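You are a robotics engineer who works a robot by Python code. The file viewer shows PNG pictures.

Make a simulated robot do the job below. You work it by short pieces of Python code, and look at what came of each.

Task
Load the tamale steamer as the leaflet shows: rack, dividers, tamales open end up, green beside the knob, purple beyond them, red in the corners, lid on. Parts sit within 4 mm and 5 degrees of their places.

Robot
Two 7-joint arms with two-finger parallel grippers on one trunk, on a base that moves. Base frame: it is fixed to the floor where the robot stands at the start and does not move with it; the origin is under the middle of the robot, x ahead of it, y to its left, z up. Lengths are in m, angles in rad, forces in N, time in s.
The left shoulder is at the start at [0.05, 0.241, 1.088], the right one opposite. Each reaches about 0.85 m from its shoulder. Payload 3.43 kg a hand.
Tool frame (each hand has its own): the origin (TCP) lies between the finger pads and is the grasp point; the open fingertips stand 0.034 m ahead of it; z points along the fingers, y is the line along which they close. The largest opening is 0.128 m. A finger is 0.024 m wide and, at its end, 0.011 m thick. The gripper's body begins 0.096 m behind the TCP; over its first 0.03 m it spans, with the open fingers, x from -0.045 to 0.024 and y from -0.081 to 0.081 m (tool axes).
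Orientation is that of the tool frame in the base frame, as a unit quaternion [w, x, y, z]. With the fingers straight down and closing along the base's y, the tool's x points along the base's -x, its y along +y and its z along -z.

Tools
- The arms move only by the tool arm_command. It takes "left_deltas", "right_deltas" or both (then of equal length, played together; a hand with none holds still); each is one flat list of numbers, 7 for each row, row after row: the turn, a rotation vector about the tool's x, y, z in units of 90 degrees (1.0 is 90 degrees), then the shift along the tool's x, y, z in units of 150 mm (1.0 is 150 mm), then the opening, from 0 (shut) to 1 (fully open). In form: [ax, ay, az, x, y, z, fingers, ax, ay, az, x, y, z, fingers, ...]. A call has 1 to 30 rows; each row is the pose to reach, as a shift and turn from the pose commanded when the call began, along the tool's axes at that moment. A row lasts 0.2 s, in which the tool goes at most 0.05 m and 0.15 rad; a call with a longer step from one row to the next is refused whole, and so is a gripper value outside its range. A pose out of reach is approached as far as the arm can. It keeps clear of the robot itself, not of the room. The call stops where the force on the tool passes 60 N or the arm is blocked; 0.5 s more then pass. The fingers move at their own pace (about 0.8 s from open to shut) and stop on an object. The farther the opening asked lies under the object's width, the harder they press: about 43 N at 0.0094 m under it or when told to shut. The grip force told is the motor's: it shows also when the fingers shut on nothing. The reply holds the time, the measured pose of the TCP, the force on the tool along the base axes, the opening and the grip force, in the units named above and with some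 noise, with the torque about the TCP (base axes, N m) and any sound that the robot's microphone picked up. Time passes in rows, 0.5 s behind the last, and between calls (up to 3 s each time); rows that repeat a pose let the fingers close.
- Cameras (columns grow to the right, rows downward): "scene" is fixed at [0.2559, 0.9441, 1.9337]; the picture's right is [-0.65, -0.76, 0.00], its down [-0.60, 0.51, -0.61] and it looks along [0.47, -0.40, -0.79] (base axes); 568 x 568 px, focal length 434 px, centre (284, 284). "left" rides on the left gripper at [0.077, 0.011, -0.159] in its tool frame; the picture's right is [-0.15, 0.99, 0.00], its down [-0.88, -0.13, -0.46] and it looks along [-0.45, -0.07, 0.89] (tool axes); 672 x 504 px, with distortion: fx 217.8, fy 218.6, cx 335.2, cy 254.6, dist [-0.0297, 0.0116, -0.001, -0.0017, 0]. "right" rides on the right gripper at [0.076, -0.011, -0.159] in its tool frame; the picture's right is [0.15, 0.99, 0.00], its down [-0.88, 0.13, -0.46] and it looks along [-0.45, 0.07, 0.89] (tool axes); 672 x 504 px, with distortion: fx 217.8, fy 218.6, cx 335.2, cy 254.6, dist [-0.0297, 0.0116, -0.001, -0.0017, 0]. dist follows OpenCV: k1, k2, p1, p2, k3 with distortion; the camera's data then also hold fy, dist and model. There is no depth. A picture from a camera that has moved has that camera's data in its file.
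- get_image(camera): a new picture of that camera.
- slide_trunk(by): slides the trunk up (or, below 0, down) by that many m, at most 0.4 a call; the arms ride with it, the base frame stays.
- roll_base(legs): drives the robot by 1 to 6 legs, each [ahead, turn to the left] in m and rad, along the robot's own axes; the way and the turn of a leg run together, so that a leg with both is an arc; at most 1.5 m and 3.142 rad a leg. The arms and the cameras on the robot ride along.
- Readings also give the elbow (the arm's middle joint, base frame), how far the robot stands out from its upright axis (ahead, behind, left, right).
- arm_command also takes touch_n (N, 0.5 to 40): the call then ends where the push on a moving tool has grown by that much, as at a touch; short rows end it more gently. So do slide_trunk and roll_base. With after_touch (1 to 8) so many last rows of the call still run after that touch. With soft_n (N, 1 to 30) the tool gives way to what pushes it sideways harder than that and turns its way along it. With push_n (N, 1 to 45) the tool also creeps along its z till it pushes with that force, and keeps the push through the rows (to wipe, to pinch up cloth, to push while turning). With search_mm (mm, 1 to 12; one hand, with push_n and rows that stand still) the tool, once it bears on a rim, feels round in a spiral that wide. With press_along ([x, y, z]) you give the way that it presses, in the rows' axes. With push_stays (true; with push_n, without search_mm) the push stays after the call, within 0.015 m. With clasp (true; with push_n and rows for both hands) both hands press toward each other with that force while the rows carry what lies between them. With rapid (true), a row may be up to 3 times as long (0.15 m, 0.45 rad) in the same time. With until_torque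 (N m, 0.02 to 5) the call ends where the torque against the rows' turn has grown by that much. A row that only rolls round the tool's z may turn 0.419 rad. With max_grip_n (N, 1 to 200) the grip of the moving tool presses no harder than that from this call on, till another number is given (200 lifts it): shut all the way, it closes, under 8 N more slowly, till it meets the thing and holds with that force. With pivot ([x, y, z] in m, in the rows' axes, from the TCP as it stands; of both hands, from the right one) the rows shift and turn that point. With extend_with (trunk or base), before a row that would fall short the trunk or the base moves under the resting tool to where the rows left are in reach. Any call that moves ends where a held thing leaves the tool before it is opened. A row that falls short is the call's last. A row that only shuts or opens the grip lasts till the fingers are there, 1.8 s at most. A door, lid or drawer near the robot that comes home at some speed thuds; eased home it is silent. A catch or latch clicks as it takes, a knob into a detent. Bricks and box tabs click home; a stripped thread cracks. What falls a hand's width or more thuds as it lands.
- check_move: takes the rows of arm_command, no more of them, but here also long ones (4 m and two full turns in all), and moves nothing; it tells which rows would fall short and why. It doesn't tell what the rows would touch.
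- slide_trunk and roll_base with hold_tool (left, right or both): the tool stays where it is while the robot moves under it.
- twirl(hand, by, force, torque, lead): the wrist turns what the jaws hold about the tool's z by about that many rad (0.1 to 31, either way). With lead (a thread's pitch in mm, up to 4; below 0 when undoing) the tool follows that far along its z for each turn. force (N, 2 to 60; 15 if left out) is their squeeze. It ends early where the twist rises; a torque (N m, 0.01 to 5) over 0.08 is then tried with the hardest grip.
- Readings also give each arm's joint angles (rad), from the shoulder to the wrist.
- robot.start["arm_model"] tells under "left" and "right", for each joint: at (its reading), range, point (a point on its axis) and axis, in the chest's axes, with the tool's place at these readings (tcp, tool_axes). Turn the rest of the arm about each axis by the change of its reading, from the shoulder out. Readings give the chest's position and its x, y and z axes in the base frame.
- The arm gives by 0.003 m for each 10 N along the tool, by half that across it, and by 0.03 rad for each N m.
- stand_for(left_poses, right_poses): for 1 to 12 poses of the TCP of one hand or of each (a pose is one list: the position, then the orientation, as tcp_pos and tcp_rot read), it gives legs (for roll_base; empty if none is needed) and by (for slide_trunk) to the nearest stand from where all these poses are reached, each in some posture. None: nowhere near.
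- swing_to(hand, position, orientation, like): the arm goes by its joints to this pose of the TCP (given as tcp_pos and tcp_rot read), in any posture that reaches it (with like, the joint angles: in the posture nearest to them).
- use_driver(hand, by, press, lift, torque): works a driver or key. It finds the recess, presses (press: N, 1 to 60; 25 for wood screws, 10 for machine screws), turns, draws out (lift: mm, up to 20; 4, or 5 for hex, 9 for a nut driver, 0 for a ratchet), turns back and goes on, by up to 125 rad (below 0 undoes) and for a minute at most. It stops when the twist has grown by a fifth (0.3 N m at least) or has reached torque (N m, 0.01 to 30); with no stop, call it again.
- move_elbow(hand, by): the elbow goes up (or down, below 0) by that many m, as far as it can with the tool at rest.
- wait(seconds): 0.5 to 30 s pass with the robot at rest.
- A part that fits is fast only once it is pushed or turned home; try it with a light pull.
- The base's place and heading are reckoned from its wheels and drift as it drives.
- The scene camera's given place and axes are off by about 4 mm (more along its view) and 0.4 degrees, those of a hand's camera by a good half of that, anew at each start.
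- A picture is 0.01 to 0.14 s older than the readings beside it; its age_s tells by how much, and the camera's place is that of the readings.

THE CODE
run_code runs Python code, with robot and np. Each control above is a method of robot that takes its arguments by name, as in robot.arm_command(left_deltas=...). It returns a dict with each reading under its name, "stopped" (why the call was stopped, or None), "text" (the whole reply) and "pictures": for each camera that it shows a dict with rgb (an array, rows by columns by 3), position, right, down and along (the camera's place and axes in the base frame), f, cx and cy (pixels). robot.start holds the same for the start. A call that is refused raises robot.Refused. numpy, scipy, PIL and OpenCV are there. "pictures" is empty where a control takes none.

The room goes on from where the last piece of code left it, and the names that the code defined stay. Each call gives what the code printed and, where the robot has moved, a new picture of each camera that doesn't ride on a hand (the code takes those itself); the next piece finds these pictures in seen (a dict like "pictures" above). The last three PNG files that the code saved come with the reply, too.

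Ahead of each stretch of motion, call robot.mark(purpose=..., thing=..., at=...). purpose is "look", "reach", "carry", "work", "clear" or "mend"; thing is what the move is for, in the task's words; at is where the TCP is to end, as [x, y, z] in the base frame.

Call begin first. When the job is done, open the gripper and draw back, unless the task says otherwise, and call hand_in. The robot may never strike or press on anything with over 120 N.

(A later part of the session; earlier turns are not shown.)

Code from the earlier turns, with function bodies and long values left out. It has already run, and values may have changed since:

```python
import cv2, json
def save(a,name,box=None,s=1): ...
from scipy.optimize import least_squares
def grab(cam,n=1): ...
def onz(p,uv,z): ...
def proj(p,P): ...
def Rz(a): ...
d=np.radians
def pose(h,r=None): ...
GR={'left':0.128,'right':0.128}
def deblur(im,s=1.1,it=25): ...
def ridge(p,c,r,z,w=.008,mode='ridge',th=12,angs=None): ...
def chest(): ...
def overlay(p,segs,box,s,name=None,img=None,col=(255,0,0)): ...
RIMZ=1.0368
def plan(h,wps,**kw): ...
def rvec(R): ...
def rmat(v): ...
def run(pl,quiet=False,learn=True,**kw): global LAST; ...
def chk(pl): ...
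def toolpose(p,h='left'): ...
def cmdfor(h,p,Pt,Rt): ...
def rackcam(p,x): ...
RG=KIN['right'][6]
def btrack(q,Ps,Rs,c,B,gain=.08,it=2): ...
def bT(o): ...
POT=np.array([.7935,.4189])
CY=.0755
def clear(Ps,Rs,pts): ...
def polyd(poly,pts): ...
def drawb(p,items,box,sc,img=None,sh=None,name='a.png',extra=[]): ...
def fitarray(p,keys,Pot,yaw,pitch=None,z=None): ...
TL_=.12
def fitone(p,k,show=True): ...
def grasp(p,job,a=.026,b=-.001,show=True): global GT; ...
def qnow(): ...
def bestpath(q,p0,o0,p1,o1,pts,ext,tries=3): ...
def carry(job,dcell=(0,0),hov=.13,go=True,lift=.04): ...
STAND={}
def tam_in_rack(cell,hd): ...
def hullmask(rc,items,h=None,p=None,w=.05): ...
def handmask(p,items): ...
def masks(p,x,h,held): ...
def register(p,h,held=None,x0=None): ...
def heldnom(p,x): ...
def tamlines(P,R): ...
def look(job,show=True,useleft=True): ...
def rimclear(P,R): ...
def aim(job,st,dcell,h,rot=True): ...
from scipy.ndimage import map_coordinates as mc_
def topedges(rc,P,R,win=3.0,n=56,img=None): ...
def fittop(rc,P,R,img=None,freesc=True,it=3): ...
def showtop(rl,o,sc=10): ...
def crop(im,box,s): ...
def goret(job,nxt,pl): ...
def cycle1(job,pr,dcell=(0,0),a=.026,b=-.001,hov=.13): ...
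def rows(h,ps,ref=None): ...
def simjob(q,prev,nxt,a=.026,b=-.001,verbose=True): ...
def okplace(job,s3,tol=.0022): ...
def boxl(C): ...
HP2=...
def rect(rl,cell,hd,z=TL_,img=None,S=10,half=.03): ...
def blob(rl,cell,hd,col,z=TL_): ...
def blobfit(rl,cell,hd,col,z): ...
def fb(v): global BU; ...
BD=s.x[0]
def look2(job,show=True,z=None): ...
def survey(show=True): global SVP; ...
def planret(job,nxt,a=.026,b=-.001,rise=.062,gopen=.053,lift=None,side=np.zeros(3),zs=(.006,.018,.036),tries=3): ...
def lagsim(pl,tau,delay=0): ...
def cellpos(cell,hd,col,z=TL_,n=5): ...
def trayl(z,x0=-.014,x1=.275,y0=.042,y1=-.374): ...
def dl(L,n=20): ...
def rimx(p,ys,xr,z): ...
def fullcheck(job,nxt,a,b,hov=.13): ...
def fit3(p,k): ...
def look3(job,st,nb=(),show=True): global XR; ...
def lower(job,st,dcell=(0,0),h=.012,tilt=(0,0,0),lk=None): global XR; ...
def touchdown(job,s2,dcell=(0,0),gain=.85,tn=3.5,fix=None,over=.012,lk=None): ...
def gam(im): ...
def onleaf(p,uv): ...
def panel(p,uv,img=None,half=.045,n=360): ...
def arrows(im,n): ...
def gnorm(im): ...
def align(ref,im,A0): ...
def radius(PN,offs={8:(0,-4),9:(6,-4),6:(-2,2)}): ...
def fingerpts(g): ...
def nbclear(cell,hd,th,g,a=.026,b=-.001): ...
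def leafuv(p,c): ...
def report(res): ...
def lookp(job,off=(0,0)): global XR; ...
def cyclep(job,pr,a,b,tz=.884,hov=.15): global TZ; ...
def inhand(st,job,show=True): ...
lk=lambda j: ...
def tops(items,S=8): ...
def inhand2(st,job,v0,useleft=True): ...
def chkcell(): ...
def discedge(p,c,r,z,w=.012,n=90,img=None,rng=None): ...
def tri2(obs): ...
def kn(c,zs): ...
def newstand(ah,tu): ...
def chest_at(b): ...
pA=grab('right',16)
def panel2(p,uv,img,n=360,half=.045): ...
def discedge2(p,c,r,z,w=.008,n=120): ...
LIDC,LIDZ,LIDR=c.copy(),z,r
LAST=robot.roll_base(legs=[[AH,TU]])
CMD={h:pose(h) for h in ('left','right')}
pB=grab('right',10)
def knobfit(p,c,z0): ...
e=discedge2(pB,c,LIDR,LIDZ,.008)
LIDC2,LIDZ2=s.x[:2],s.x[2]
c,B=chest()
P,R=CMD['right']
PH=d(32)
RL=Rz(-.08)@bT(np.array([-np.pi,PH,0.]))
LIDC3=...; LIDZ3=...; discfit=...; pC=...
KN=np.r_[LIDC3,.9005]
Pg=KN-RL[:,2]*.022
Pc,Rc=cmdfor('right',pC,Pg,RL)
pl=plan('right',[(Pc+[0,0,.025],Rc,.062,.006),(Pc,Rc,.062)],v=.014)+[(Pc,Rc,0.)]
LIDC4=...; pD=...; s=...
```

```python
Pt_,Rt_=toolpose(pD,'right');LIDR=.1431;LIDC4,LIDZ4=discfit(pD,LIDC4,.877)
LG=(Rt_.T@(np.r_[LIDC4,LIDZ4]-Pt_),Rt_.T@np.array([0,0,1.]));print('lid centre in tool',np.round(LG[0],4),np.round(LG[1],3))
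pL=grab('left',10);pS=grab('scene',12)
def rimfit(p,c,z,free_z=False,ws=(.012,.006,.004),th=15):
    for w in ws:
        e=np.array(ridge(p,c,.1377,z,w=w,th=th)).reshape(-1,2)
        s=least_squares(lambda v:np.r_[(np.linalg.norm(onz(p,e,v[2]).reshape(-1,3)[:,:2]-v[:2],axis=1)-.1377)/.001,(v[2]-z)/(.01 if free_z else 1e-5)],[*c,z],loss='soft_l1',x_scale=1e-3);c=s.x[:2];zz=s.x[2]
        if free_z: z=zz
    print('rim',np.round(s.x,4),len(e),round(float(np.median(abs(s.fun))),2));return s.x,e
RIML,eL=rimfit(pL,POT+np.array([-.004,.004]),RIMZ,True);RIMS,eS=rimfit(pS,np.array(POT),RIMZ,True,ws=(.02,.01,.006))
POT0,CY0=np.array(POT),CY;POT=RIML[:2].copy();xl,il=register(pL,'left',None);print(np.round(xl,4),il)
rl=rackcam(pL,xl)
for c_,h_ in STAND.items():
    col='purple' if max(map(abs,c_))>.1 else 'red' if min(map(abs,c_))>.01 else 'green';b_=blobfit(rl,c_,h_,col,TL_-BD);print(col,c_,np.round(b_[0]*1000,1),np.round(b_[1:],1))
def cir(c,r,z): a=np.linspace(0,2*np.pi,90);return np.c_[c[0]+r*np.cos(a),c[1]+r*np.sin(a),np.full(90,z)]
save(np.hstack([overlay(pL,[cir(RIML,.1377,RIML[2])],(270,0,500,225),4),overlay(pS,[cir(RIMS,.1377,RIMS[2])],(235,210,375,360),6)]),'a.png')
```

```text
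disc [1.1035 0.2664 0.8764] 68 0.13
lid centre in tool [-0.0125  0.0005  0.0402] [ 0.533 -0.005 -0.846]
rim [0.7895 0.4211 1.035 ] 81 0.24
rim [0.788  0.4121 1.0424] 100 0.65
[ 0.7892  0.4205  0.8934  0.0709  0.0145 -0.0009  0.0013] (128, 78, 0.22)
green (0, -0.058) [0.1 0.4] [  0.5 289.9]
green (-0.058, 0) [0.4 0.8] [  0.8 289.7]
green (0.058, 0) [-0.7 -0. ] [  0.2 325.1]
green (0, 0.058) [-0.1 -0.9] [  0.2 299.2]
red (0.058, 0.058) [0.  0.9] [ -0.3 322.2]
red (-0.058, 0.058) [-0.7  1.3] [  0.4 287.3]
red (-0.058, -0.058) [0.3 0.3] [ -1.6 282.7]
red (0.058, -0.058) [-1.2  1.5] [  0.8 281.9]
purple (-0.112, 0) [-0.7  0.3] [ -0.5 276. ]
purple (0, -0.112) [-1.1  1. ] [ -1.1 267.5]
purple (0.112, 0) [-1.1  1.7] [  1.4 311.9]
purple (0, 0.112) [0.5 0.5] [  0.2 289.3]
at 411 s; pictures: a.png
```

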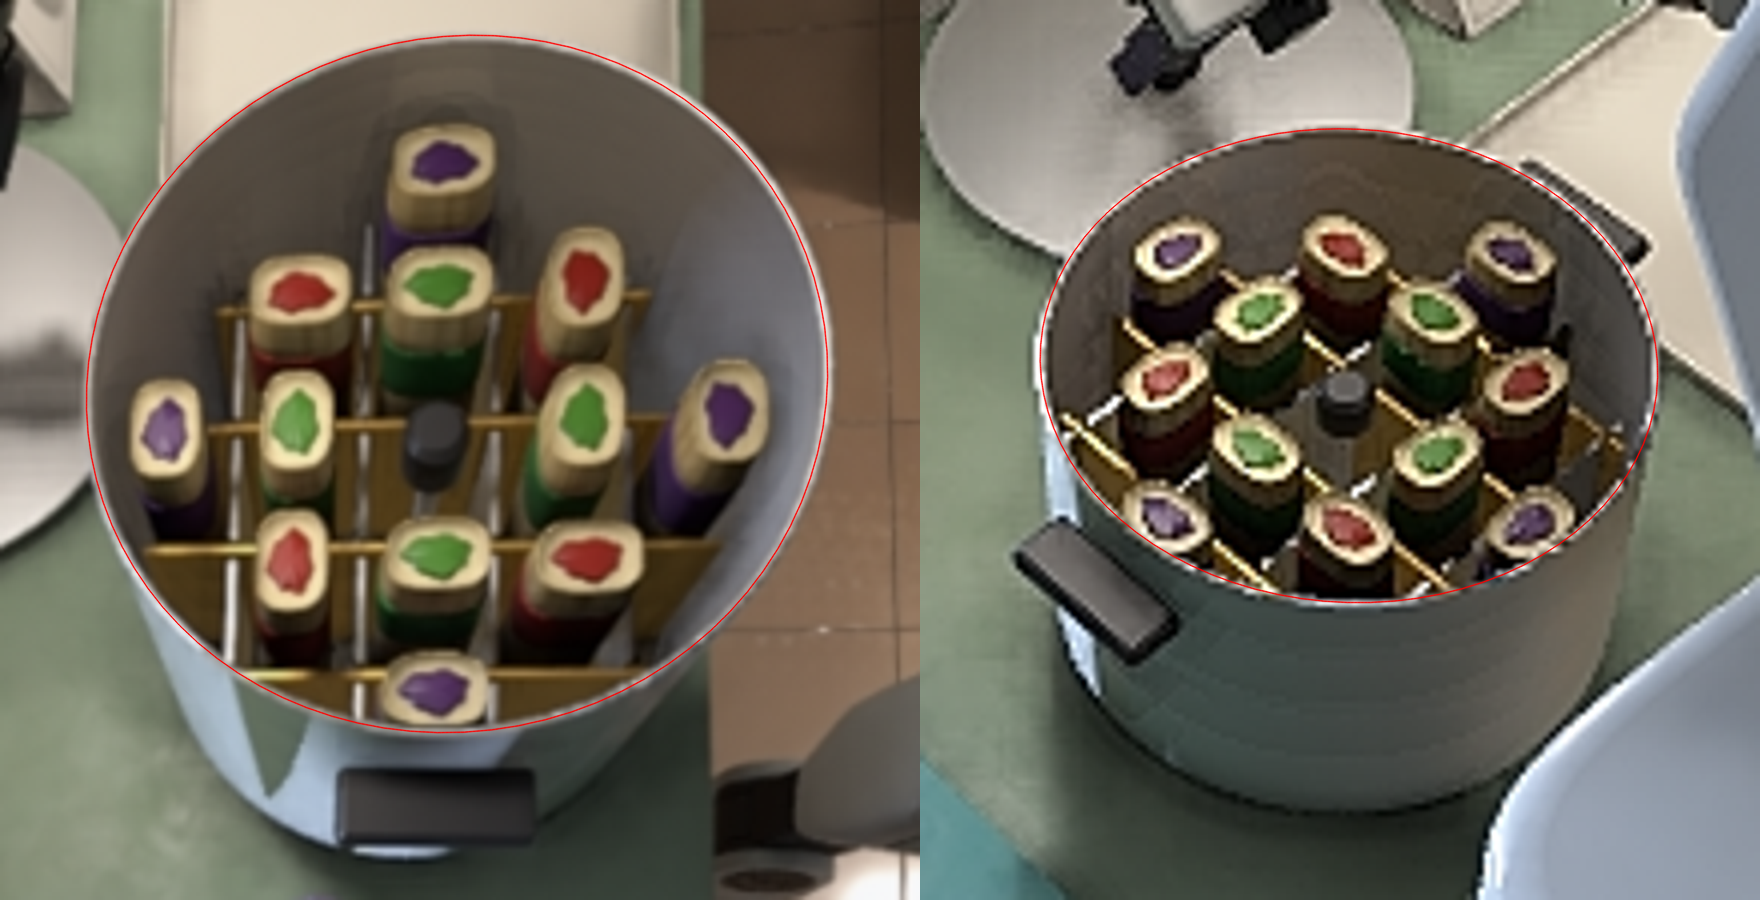

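```python
P,R=CMD['right'];L0=np.r_[LIDC4,LIDZ4];tgt=np.array([RIML[0]+.0005,RIML[1]-.003,1.064]);dP=tgt-L0
pl=plan('right',[(P+[-.003,0,.012],R,0.)],v=.008)
pl+=plan('right',[(P+[-.03,.012,.213],R,0.,.05),(P+dP+[.03,-.014,.018],R,0.,.03),(P+dP,R,0.)],start=pl[-1][:2],v=.036)
Lp=np.array([x[0]-P+L0 for x in pl]);gap_=np.hypot(np.maximum(np.linalg.norm(Lp[:,:2]-POT,axis=1)-.1391-LIDR,0),np.maximum(Lp[:,2]-.012-RIMZ,0))
print(len(pl),np.round(gap_,3))
if gap_[:-2].min()>.018 and chk({'right':pl}):
    robot.mark(purpose='carry',thing='lid',at=[float(x) for x in P+dP-[0,0,.025]])
    run({'right':pl},learn=False)
    pE=grab('right',8);pL2=grab('left',8);pS2=grab('scene',10)
    Pt_,Rt_=toolpose(pE,'right');Lc=Pt_+Rt_@LG[0];print('lid by hand',np.round(Lc,4),np.round(Rt_@LG[1],4))
    save(np.hstack([overlay(pL2,[cir(RIML,.1377,RIML[2]),cir(Lc,LIDR,Lc[2])],(260,0,510,225),4),overlay(pS2,[cir(RIMS,.1377,RIMS[2])],(235,200,375,350),6)]),'a.png')
    save(overlay(pE,[cir(Lc,LIDR,Lc[2])],(110,20,560,360),2.4),'r.png')
```

```text
19 [0.067 0.066 0.065 0.062 0.057 0.052 0.047 0.042 0.037 0.039 0.039 0.038 0.037 0.036 0.035 0.034 0.03  0.02  0.015]
t 415.6 stopped:  chest [0.3392, 0.5175, 1.2291]
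  right p [0.7818 0.4192 1.1034] F [0.4, -0.5, -4.4] Tq [-0.02, 0.0, 0.03] w 0.0389 gf 42.3 q [ 2.06  0.56 -1.8   2.19 -1.78  1.38  1.65]
  >> stops so far: 1
   err right [ 3.  -0.6 -0.3] mm [0.18 0.1  0.07] deg; rows 19
lid by hand [0.7916 0.4168 1.0652] [0.0007 0.0021 1.    ]
at 416 s; pictures: scene, a.png, r.png
```

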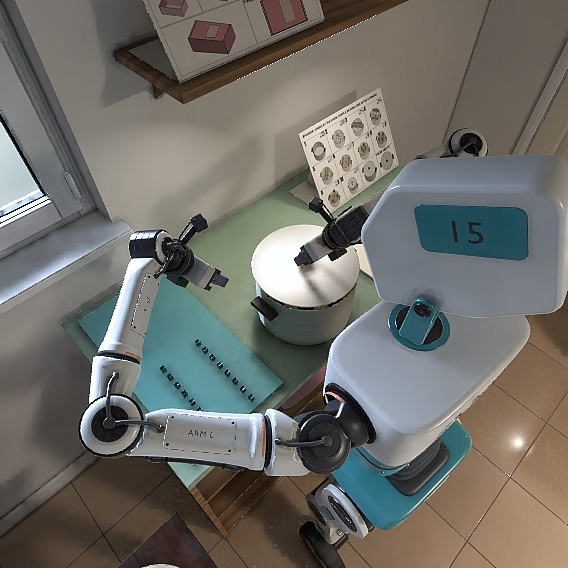

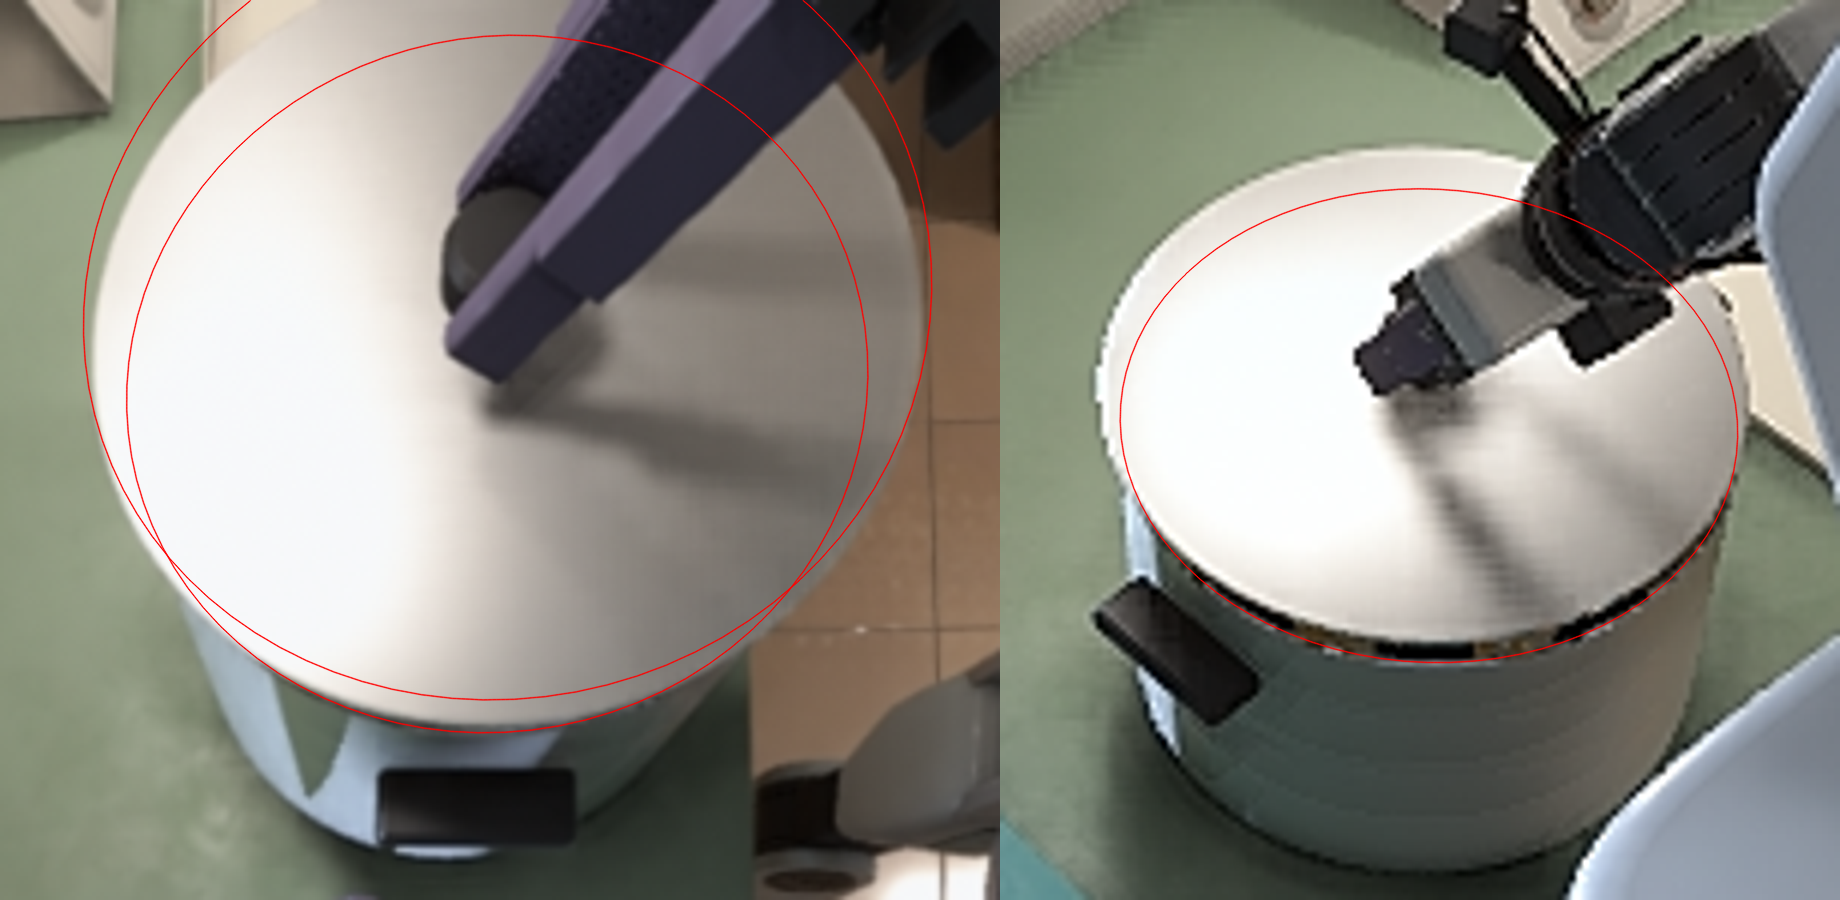

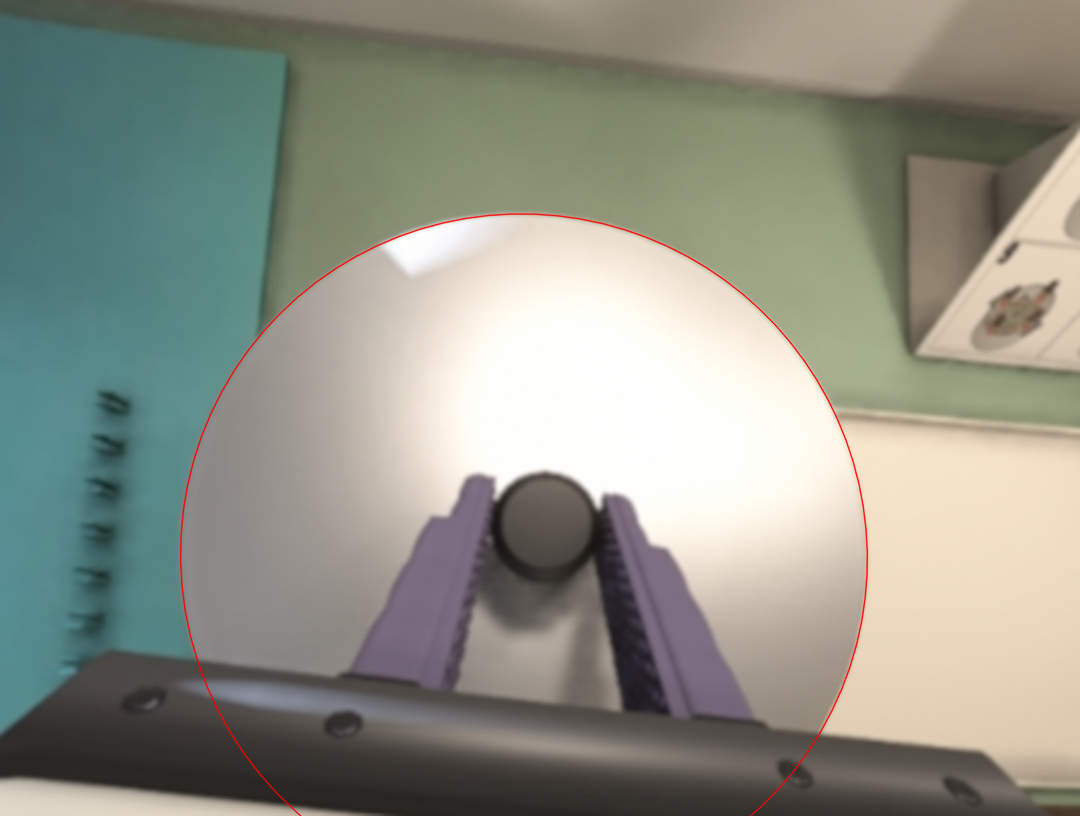

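```python
def pixshift(a,b,box):
    A=np.float32(a['rgb'][box[1]:box[3],box[0]:box[2]].mean(2));Bm=np.float32(b['rgb'][box[1]:box[3],box[0]:box[2]].mean(2));M=np.eye(2,3,dtype=np.float32)
    cv2.findTransformECC(A,Bm,M,cv2.MOTION_TRANSLATION,(3,100,1e-6),None,1);return M[:,2].astype(float)
def refcam(p0,p,boxes):
    sh=[pixshift(p0,p,b) for b in boxes];print('  pixel shifts',np.round(sh,2).tolist());s=np.mean(sh,0)
    q=dict(p0);q['rgb']=cv2.warpAffine(np.float32(p['rgb']),np.array([[1,0,-s[0]],[0,1,-s[1]]]),p['rgb'].shape[1::-1],flags=cv2.INTER_CUBIC);return q
def silh(p,c,z,r,t=.0025,n=120):
    a=np.linspace(0,2*np.pi,n,endpoint=False);U=np.c_[np.cos(a),np.sin(a)];near=((p['position'][:2]-(c+r*U))*U).sum(1)>0
    return proj(p,np.c_[c+r*U,np.where(near,z-t,z)]),near
def lidedges(p,c,z,r,win,sel):
    uv,near=silh(p,c,z,r);tg=np.roll(uv,-1,0)-np.roll(uv,1,0);nr=np.c_[tg[:,1],-tg[:,0]];nr/=np.linalg.norm(nr,axis=1)[:,None]
    if np.mean(np.sum(nr*(uv-uv.mean(0)),1))<0: nr=-nr
    im=p['rgb'].astype(float);s=np.arange(-win-.5,win+.51,.25);o=[]
    for u,nn in zip(uv,nr):
        pts=u+s[:,None]*nn
        if pts.min()<1 or not sel(u): continue
        v=mc_(im[...,2],[pts[:,1],pts[:,0]],order=1);gr=v[:-4]-v[4:];i=gr.argmax()
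        if 0<i<len(gr)-1 and gr[i]>9:
            lo,hi=max(i-5,0),i+6;w_=np.maximum(gr[lo:hi]-.5*gr[i],0);o.append(u+nn*float(s[2:-2][lo:hi]@w_/w_.sum()))
    return np.array(o).reshape(-1,2)
def lidfit(pl_,ps_,v0,show=True):
    qL=refcam(pL,pl_,[(345,186,412,222),(190,255,450,300)][:1]+[(160,230,300,290)]);qS=refcam(pS,ps_,[(150,330,280,420)])
    cams=[(qL,RIML,lambda u:not(u[0]>395 and u[1]<25) and u[0]<500),(qS,RIMS,lambda u:not(u[0]>318 and u[1]<256))];v=np.array(v0,float)
    for win in (6,3,2):
        E=[lidedges(p,o[:2]+v[:2],o[2]+v[2],v[3],win if i==0 else win*.6+.5,sel) for i,(p,o,sel) in enumerate(cams)]
        f=lambda v:np.concatenate([polyd(silh(p,o[:2]+v[:2],o[2]+v[2],v[3])[0],e) for (p,o,_),e in zip(cams,E)])
        s=least_squares(f,v,jac=lambda v:np.array([(f(v+e)-f(v-e))/2e-4 for e in np.eye(4)*1e-4]).T,loss='soft_l1',f_scale=.3,x_scale=1e-3);v=s.x
    print('lid vs rim mm: dx %.1f dy %.1f dz %.1f r %.1f'%tuple(v*1000),[len(e) for e in E],round(float(np.median(abs(s.fun))),2))
    for i,(p,o,_) in enumerate(cams):
        g=lambda w:polyd(silh(p,o[:2]+w,o[2]+v[2],v[3])[0],E[i]);s1=least_squares(g,v[:2],jac=lambda w:np.array([(g(w+e)-g(w-e))/2e-4 for e in np.eye(2)*1e-4]).T,loss='soft_l1',f_scale=.3,x_scale=1e-3);print('   cam',i,np.round(s1.x*1000,1))
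    if show:
        ims=[]
        for (p,o,_),e,bx,sc_ in zip(cams,E,((260,0,510,225),(235,200,375,350)),(4,6)):
            im=overlay(p,[cir(o[:2]+v[:2],v[3],o[2]+v[2])],bx,sc_)
            for u in e: cv2.circle(im,tuple(int(x) for x in (u-bx[:2]+.5)*sc_),2,(0,0,255),-1)
            ims.append(im)
        save(np.hstack(ims),'a.png')
    return v
v=lidfit(pL2,pS2,[.001,.002,.026,.1425])
```

```text
pixel shifts [[-0.01, 0.15], [0.03, 0.03]]
  pixel shifts [[0.01, -0.2]]
lid vs rim mm: dx 0.1 dy 3.3 dz 25.2 r 141.8 [85, 98] 0.18
   cam 0 [0.2 3.1]
   cam 1 [0.1 3.8]
at 416 s; pictures: a.png
```

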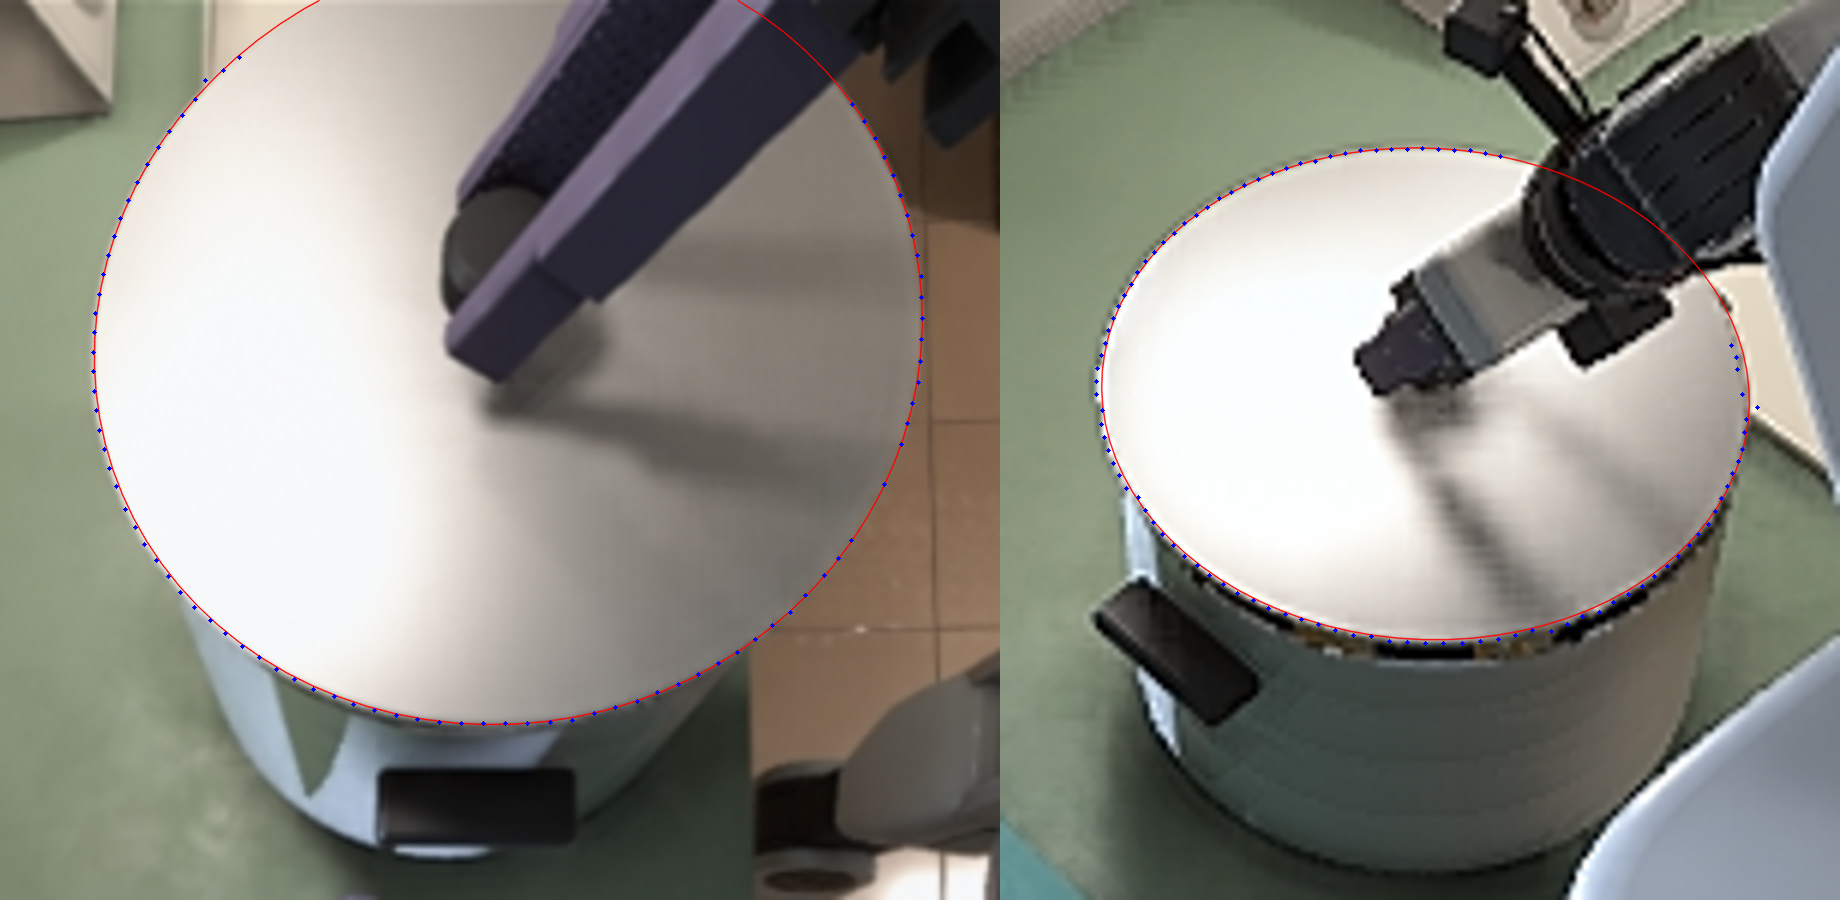

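```python
P,R=CMD['right'];dP=np.array([-.0001,-.0036,-.011])
run({'right':[(P+dP*[t,t,u],R,0.) for t,u in ((.5,.2),(.9,.6),(1,.9),(1,1))]},learn=False)
pL3=grab('left',8);pS3=grab('scene',10);v=lidfit(pL3,pS3,[0,0,.0145,.1418])
Pt_,Rt_=toolpose(grab('right',8),'right');print('lid by hand',np.round(Pt_+Rt_@LG[0],4),np.round(Rt_@LG[1],4))
```

```text
t 416.5 stopped:  chest [0.3393, 0.5175, 1.2296]
  right p [0.781  0.4161 1.0922] F [0.5, -0.2, -4.0] Tq [0.02, 0.06, 0.02] w 0.0389 gf 42.5 q [ 2.06  0.56 -1.83  2.2  -1.8   1.36  1.66]
  >> stops so far: 1
   err right [ 2.3 -0.1 -0.5] mm [ 0.21  0.1  -0.04] deg; rows 4
  pixel shifts [[0.05, 0.12], [-0.05, 0.02]]
  pixel shifts [[0.05, -0.31]]
lid vs rim mm: dx 0.5 dy 0.5 dz 14.6 r 141.6 [87, 97] 0.18
   cam 0 [0.5 0.4]
   cam 1 [0.3 1.1]
lid by hand [0.7921 0.4147 1.0537] [0.0015 0.0006 1.    ]
at 417 s; pictures: scene, a.png
```

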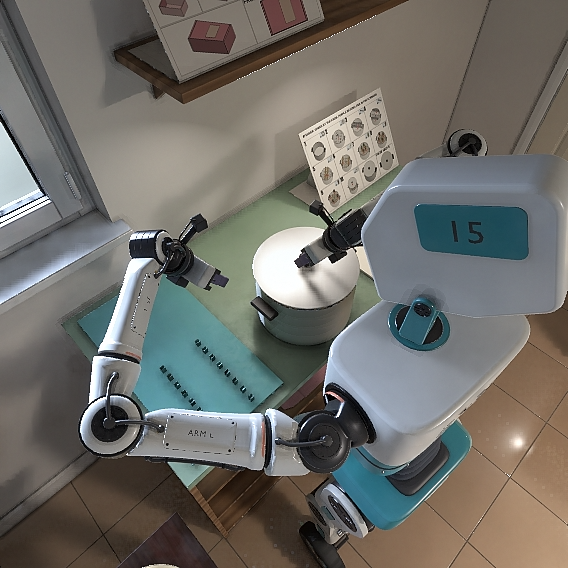

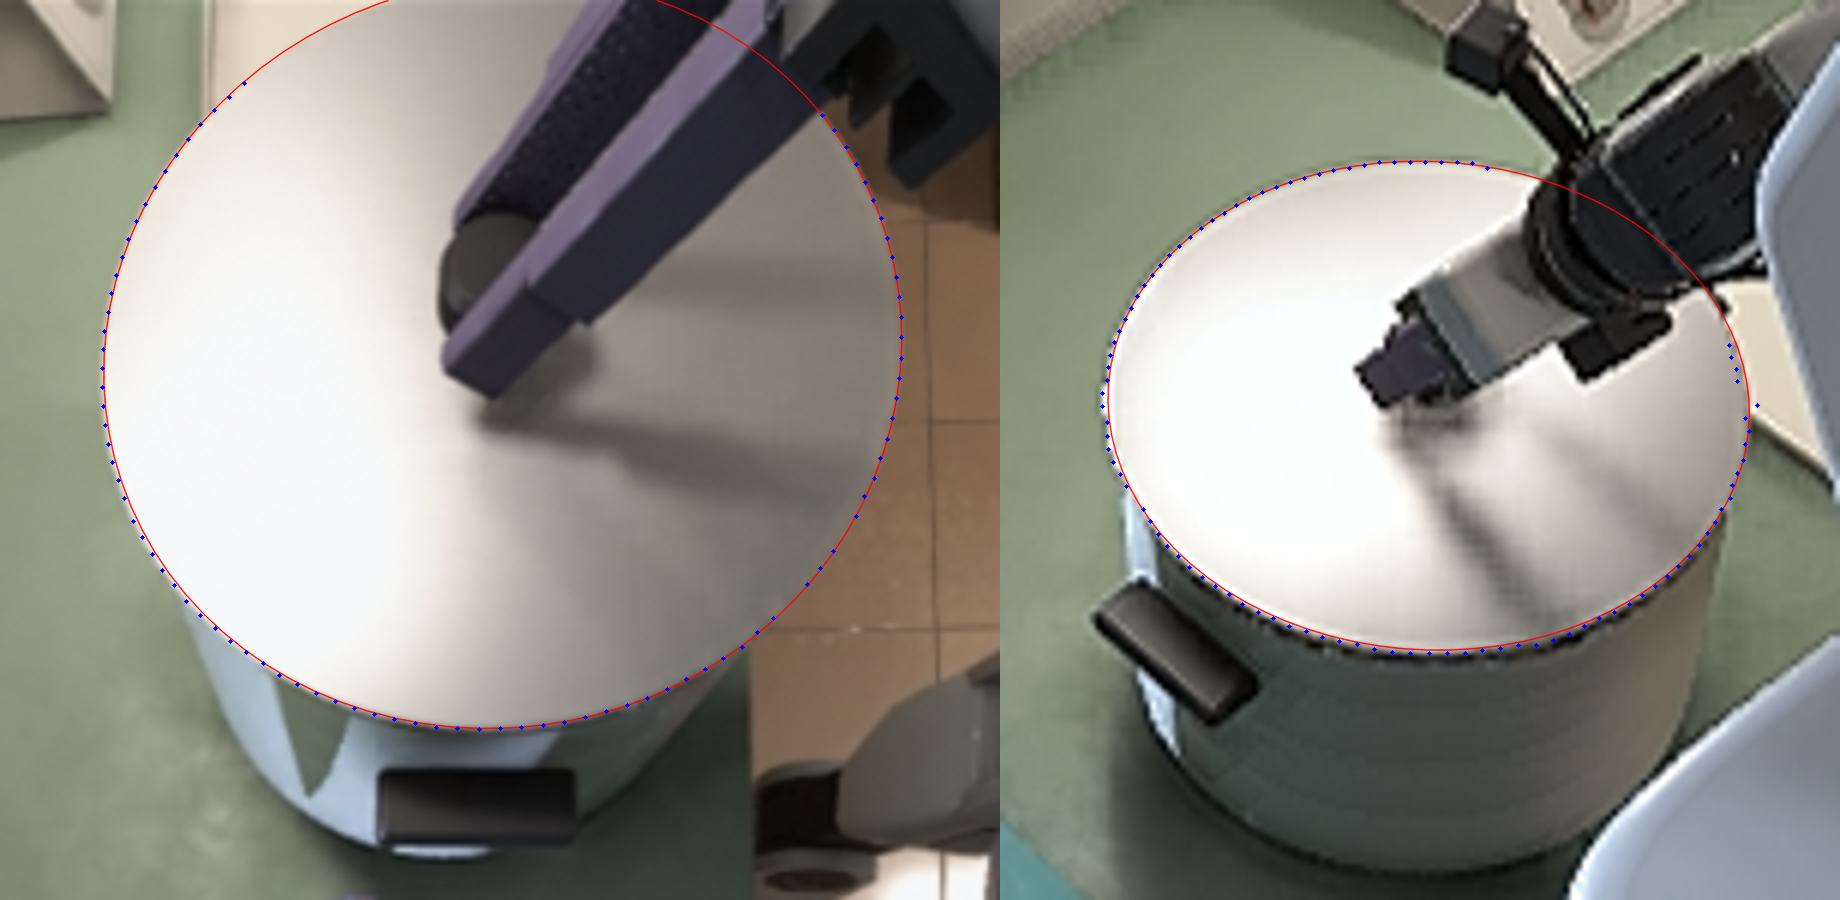

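```python
P,R=CMD['right'];dxy=np.array([-.0004,-.0008,0]);z0=pose('right')[0][2]
run({'right':[(P+dxy+[0,0,-z],R,0.) for z in (.002,.005,.008,.0105,.013,.015,.017,.019)]},learn=False,touch_n=8)
print('went down mm',round((z0-pose('right')[0][2])*1000,1))
pL4=grab('left',8);pS4=grab('scene',10);v=lidfit(pL4,pS4,[0,0,.004,.1417])
pF=grab('right',8);Pt_,Rt_=toolpose(pF,'right');Lc=Pt_+Rt_@LG[0];print('lid by hand',np.round(Lc,4),np.round(Rt_@LG[1],4));save(overlay(pF,[cir(Lc,LIDR,Lc[2])],(110,20,560,360),2.4),'r.png')
```

```text
t 418.5 stopped: stopped in row 7 (right hand): the force on the tool changed by as much as was asked; the  chest [0.3391, 0.5175, 1.2296]
  right p [0.7799 0.4159 1.0829] F [0.2, -0.4, -4.2] Tq [0.0, 0.04, 0.04] w 0.0389 gf 42.8 q [ 2.03  0.56 -1.84  2.22 -1.84  1.35  1.69]
  >> stops so far: 1
   err right [1.6 0.5 0. ] mm [ 0.29 -0.16  0.1 ] deg; rows 8
went down mm 9.3
  pixel shifts [[-0.05, 0.06], [-0.02, -0.06]]
  pixel shifts [[0.0, -0.21]]
lid vs rim mm: dx -0.6 dy 0.4 dz 4.2 r 141.5 [87, 98] 0.15
   cam 0 [-0.6  0.3]
   cam 1 [-0.7  0.7]
lid by hand [0.7925 0.4142 1.0436] [-0.002   0.0004  1.    ]
at 418 s; pictures: scene, a.png, r.png
```

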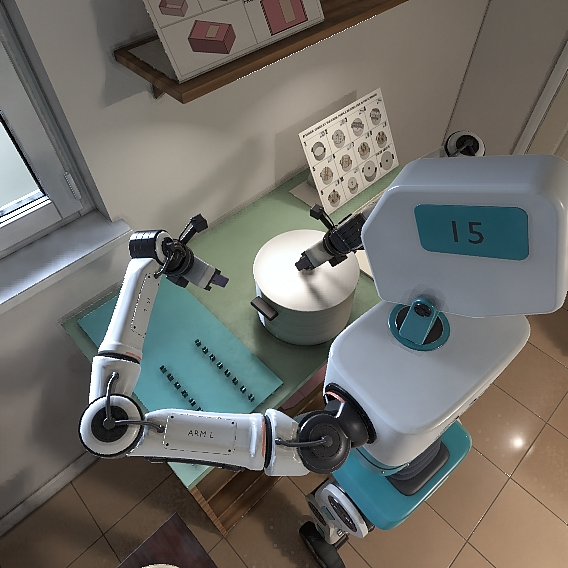

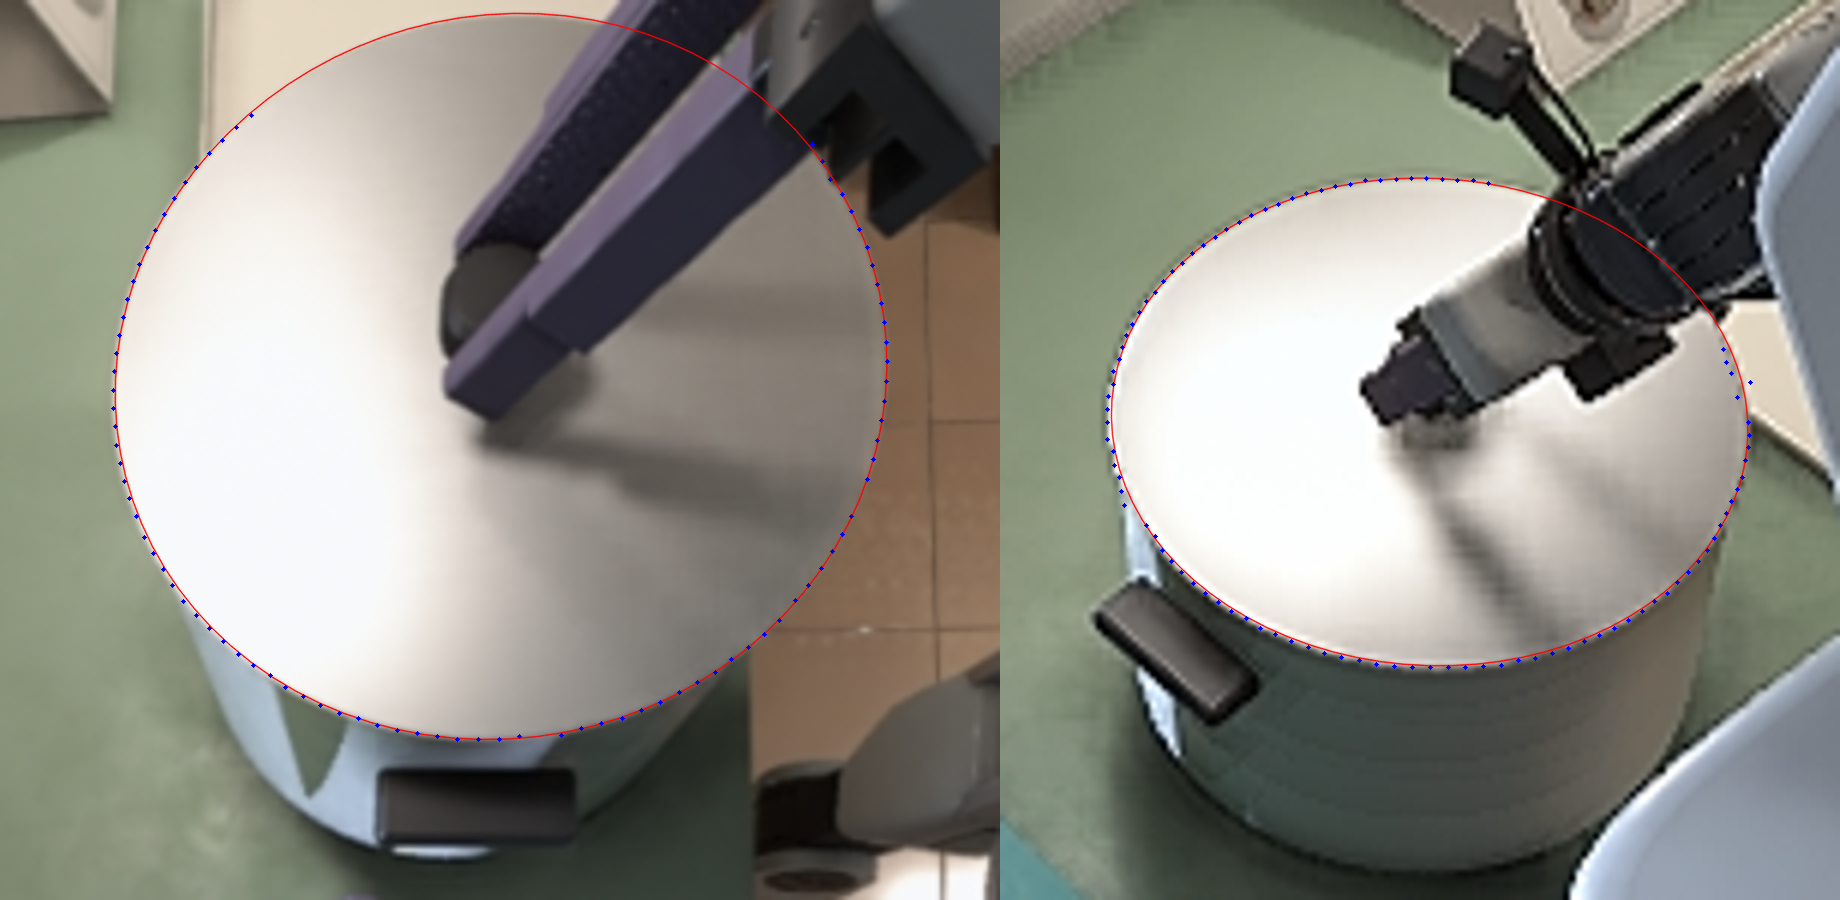

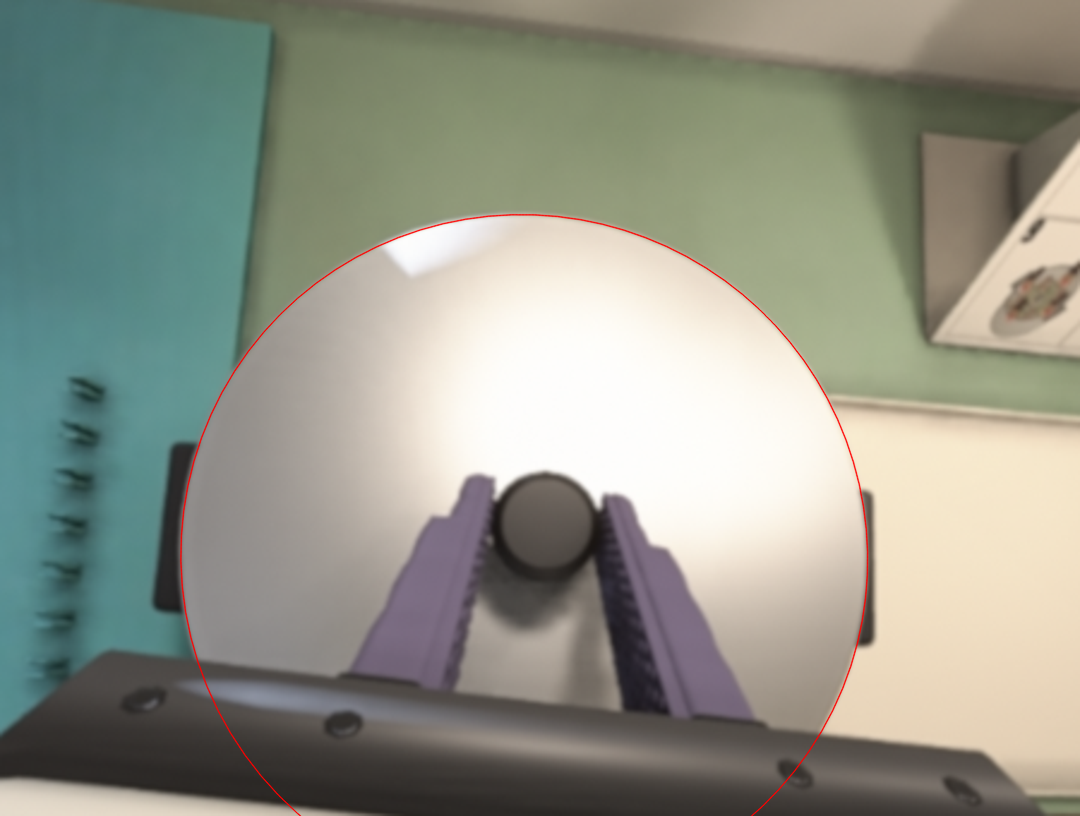

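```python
print(CMD['right'][0], GR)
print(pose('right'))
print(LAST['text'] if isinstance(LAST,dict) and 'text' in LAST else LAST)
```

```text
[0.77831 0.41545 1.0829 ] {'left': np.float64(0.016), 'right': 0.0}
(array([0.7799, 0.4159, 1.0829]), array([[ 0.84422, -0.00409,  0.53599],
       [-0.00744, -0.99996,  0.00409],
       [ 0.53595, -0.00744, -0.84422]]))
time_s: 418.5
left_tcp_pos: [0.8265, 0.6706, 1.1707]
left_tcp_rot: [0.168, 0.753, -0.601, 0.209]
left_force: [-0.3, -0.3, 0.9]
left_torque: [0.01, -0.02, 0.0]
left_grip_width: 0.0163
left_grasp_force: 0.1
left_joint angles: [1.953, 0.93, -1.627, 1.712, -1.038, 1.314, -0.525]
left_elbow: [0.5896, 0.9886, 1.3047]
right_tcp_pos: [0.7799, 0.4159, 1.0829]
right_tcp_rot: [-0.003, 0.96, -0.003, 0.279]
right_force: [0.2, -0.4, -4.2]
right_torque: [0.0, 0.04, 0.04]
right_grip_width: 0.0389
right_grasp_force: 42.8
right_joint angles: [2.033, 0.56, -1.843, 2.218, -1.843, 1.353, 1.686]
right_elbow: [0.6262, 0.1221, 1.3464]
right joints allow a turn about the tool's z of: [1.396, -4.712]
trunk travel left (down, up): [-0.402, -0.001]
robot x, y, heading: [0.3377, 0.5184, -0.023]
stands out: [0.539, 0.28, 0.542, 0.453]
chest position: [0.3391, 0.5175, 1.2296]
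chest axes: [[0.9997, -0.0225, -0.0001], [0.0225, 0.9997, 0.0001], [0.0001, -0.0001, 1.0]]
stops so far: 1
stopped in row 7 (right hand): the force on the tool changed by as much as was asked; the commanded pose now lies on the row's line, as far along as the tool got
at 418 s; pictures: none, as the robot has not moved
```

```python
P,R=CMD['right']
robot.mark(purpose='work',thing='lid',at=[0.780,0.416,1.079])
rows_=[(P+np.array([0,0,-d]),R,0.0) for d in (.001,.002,.003,.0036,.0036,.0036)]
run({'right':rows_},learn=False)
v=lidfit(grab('left',8),grab('scene',10),[0,0,.003,.1417])
```

```text
t 419.8 stopped:  chest [0.3388, 0.5198, 1.2301]
  right p [0.779  0.4148 1.0825] F [0.8, -1.9, 4.8] Tq [-0.1, 0.16, -0.05] w 0.0389 gf 43.1 q [ 2.03  0.56 -1.84  2.22 -1.84  1.35  1.69]
  >> stops so far: 1
   err right [ 0.7 -0.6  3.2] mm [ 0.29 -0.16  0.1 ] deg; rows 6
  pixel shifts [[-0.11, 0.11], [0.0, 0.11]]
  pixel shifts [[0.09, -0.21]]
lid vs rim mm: dx -0.6 dy -0.5 dz 4.1 r 141.6 [87, 98] 0.15
   cam 0 [-0.6 -0.6]
   cam 1 [-0.7 -0.2]
at 420 s; pictures: scene, a.png
```

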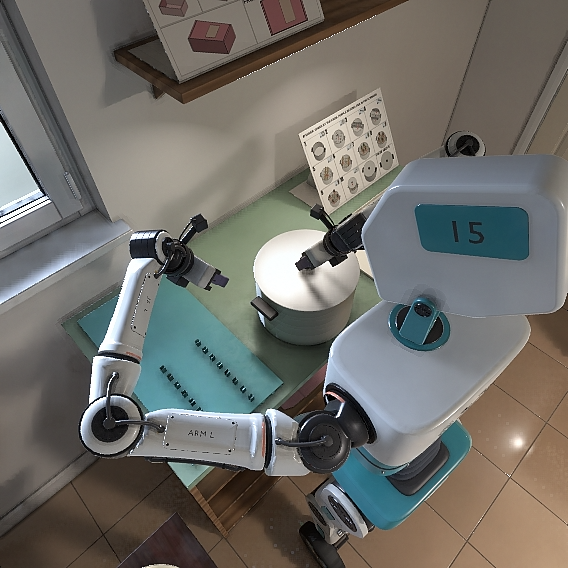

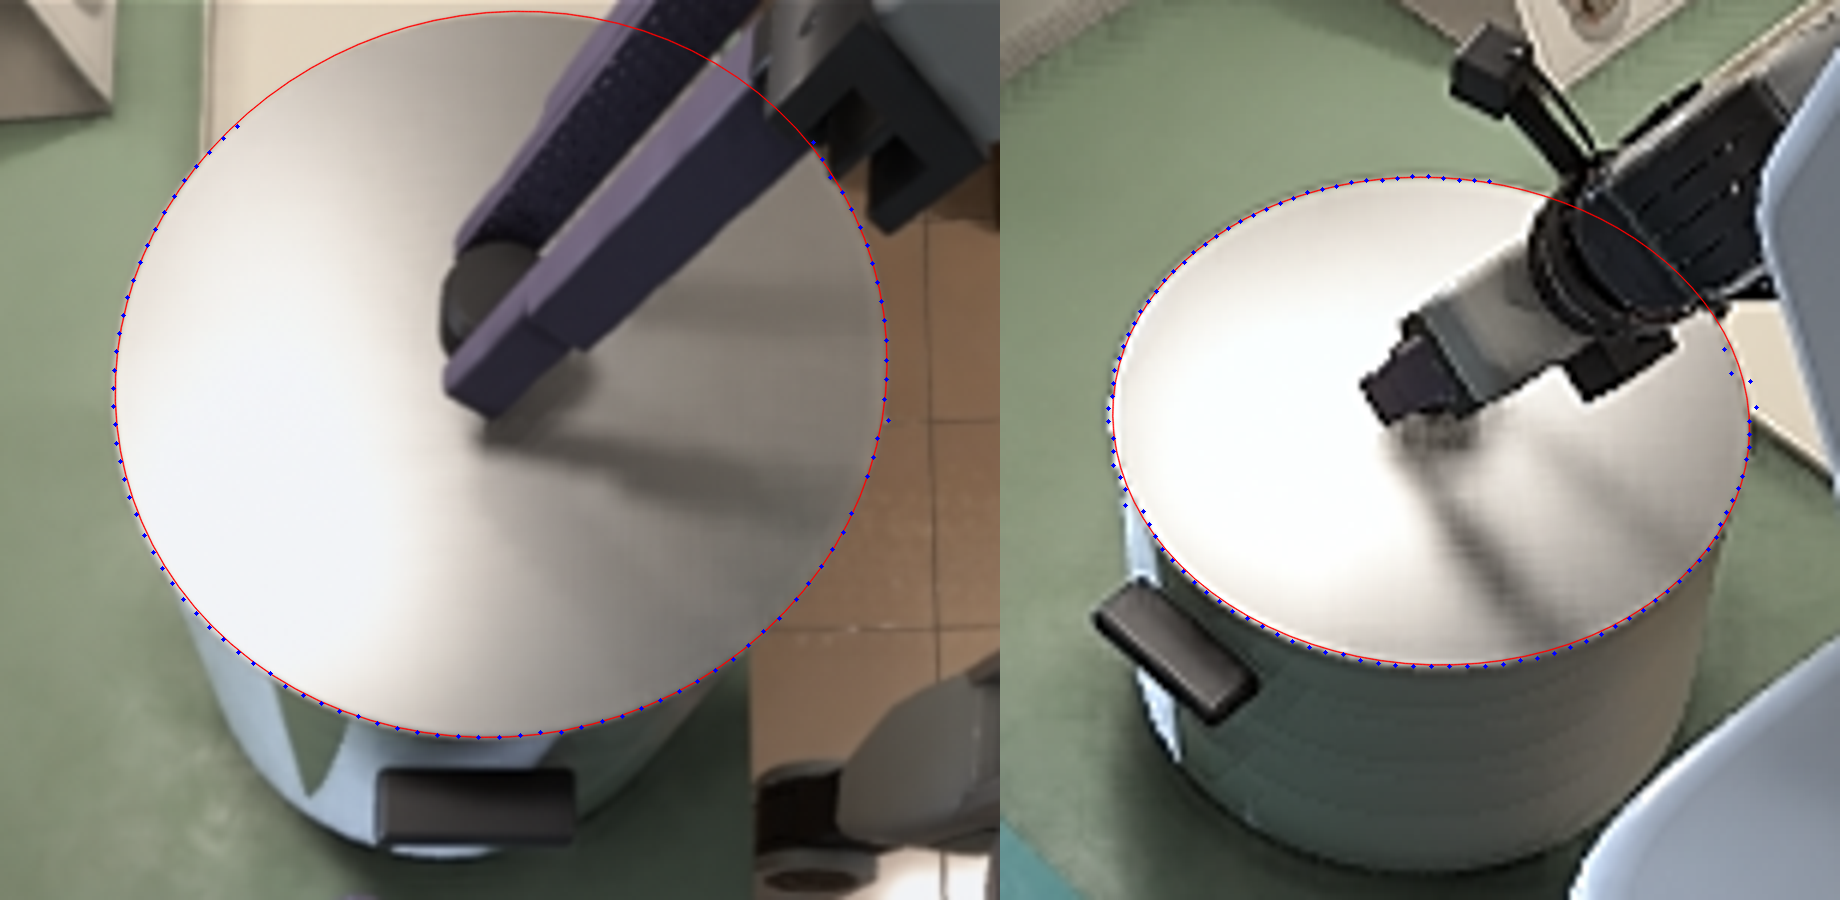

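```python
l=grab('left',10); r=grab('right',8); s=grab('scene',12)
save(l['rgb'],'a.png',(280,150,480,230),9)
save(r['rgb'],'b.png',(0,0,672,504),2)
save(s['rgb'],'c.png',(240,260,370,350),12)
print(l['position'],r['position'])
```

```text
[0.8096 0.685  1.3463] [0.7594 0.4247 1.2568]
at 420 s; pictures: a.png, b.png, c.png
```

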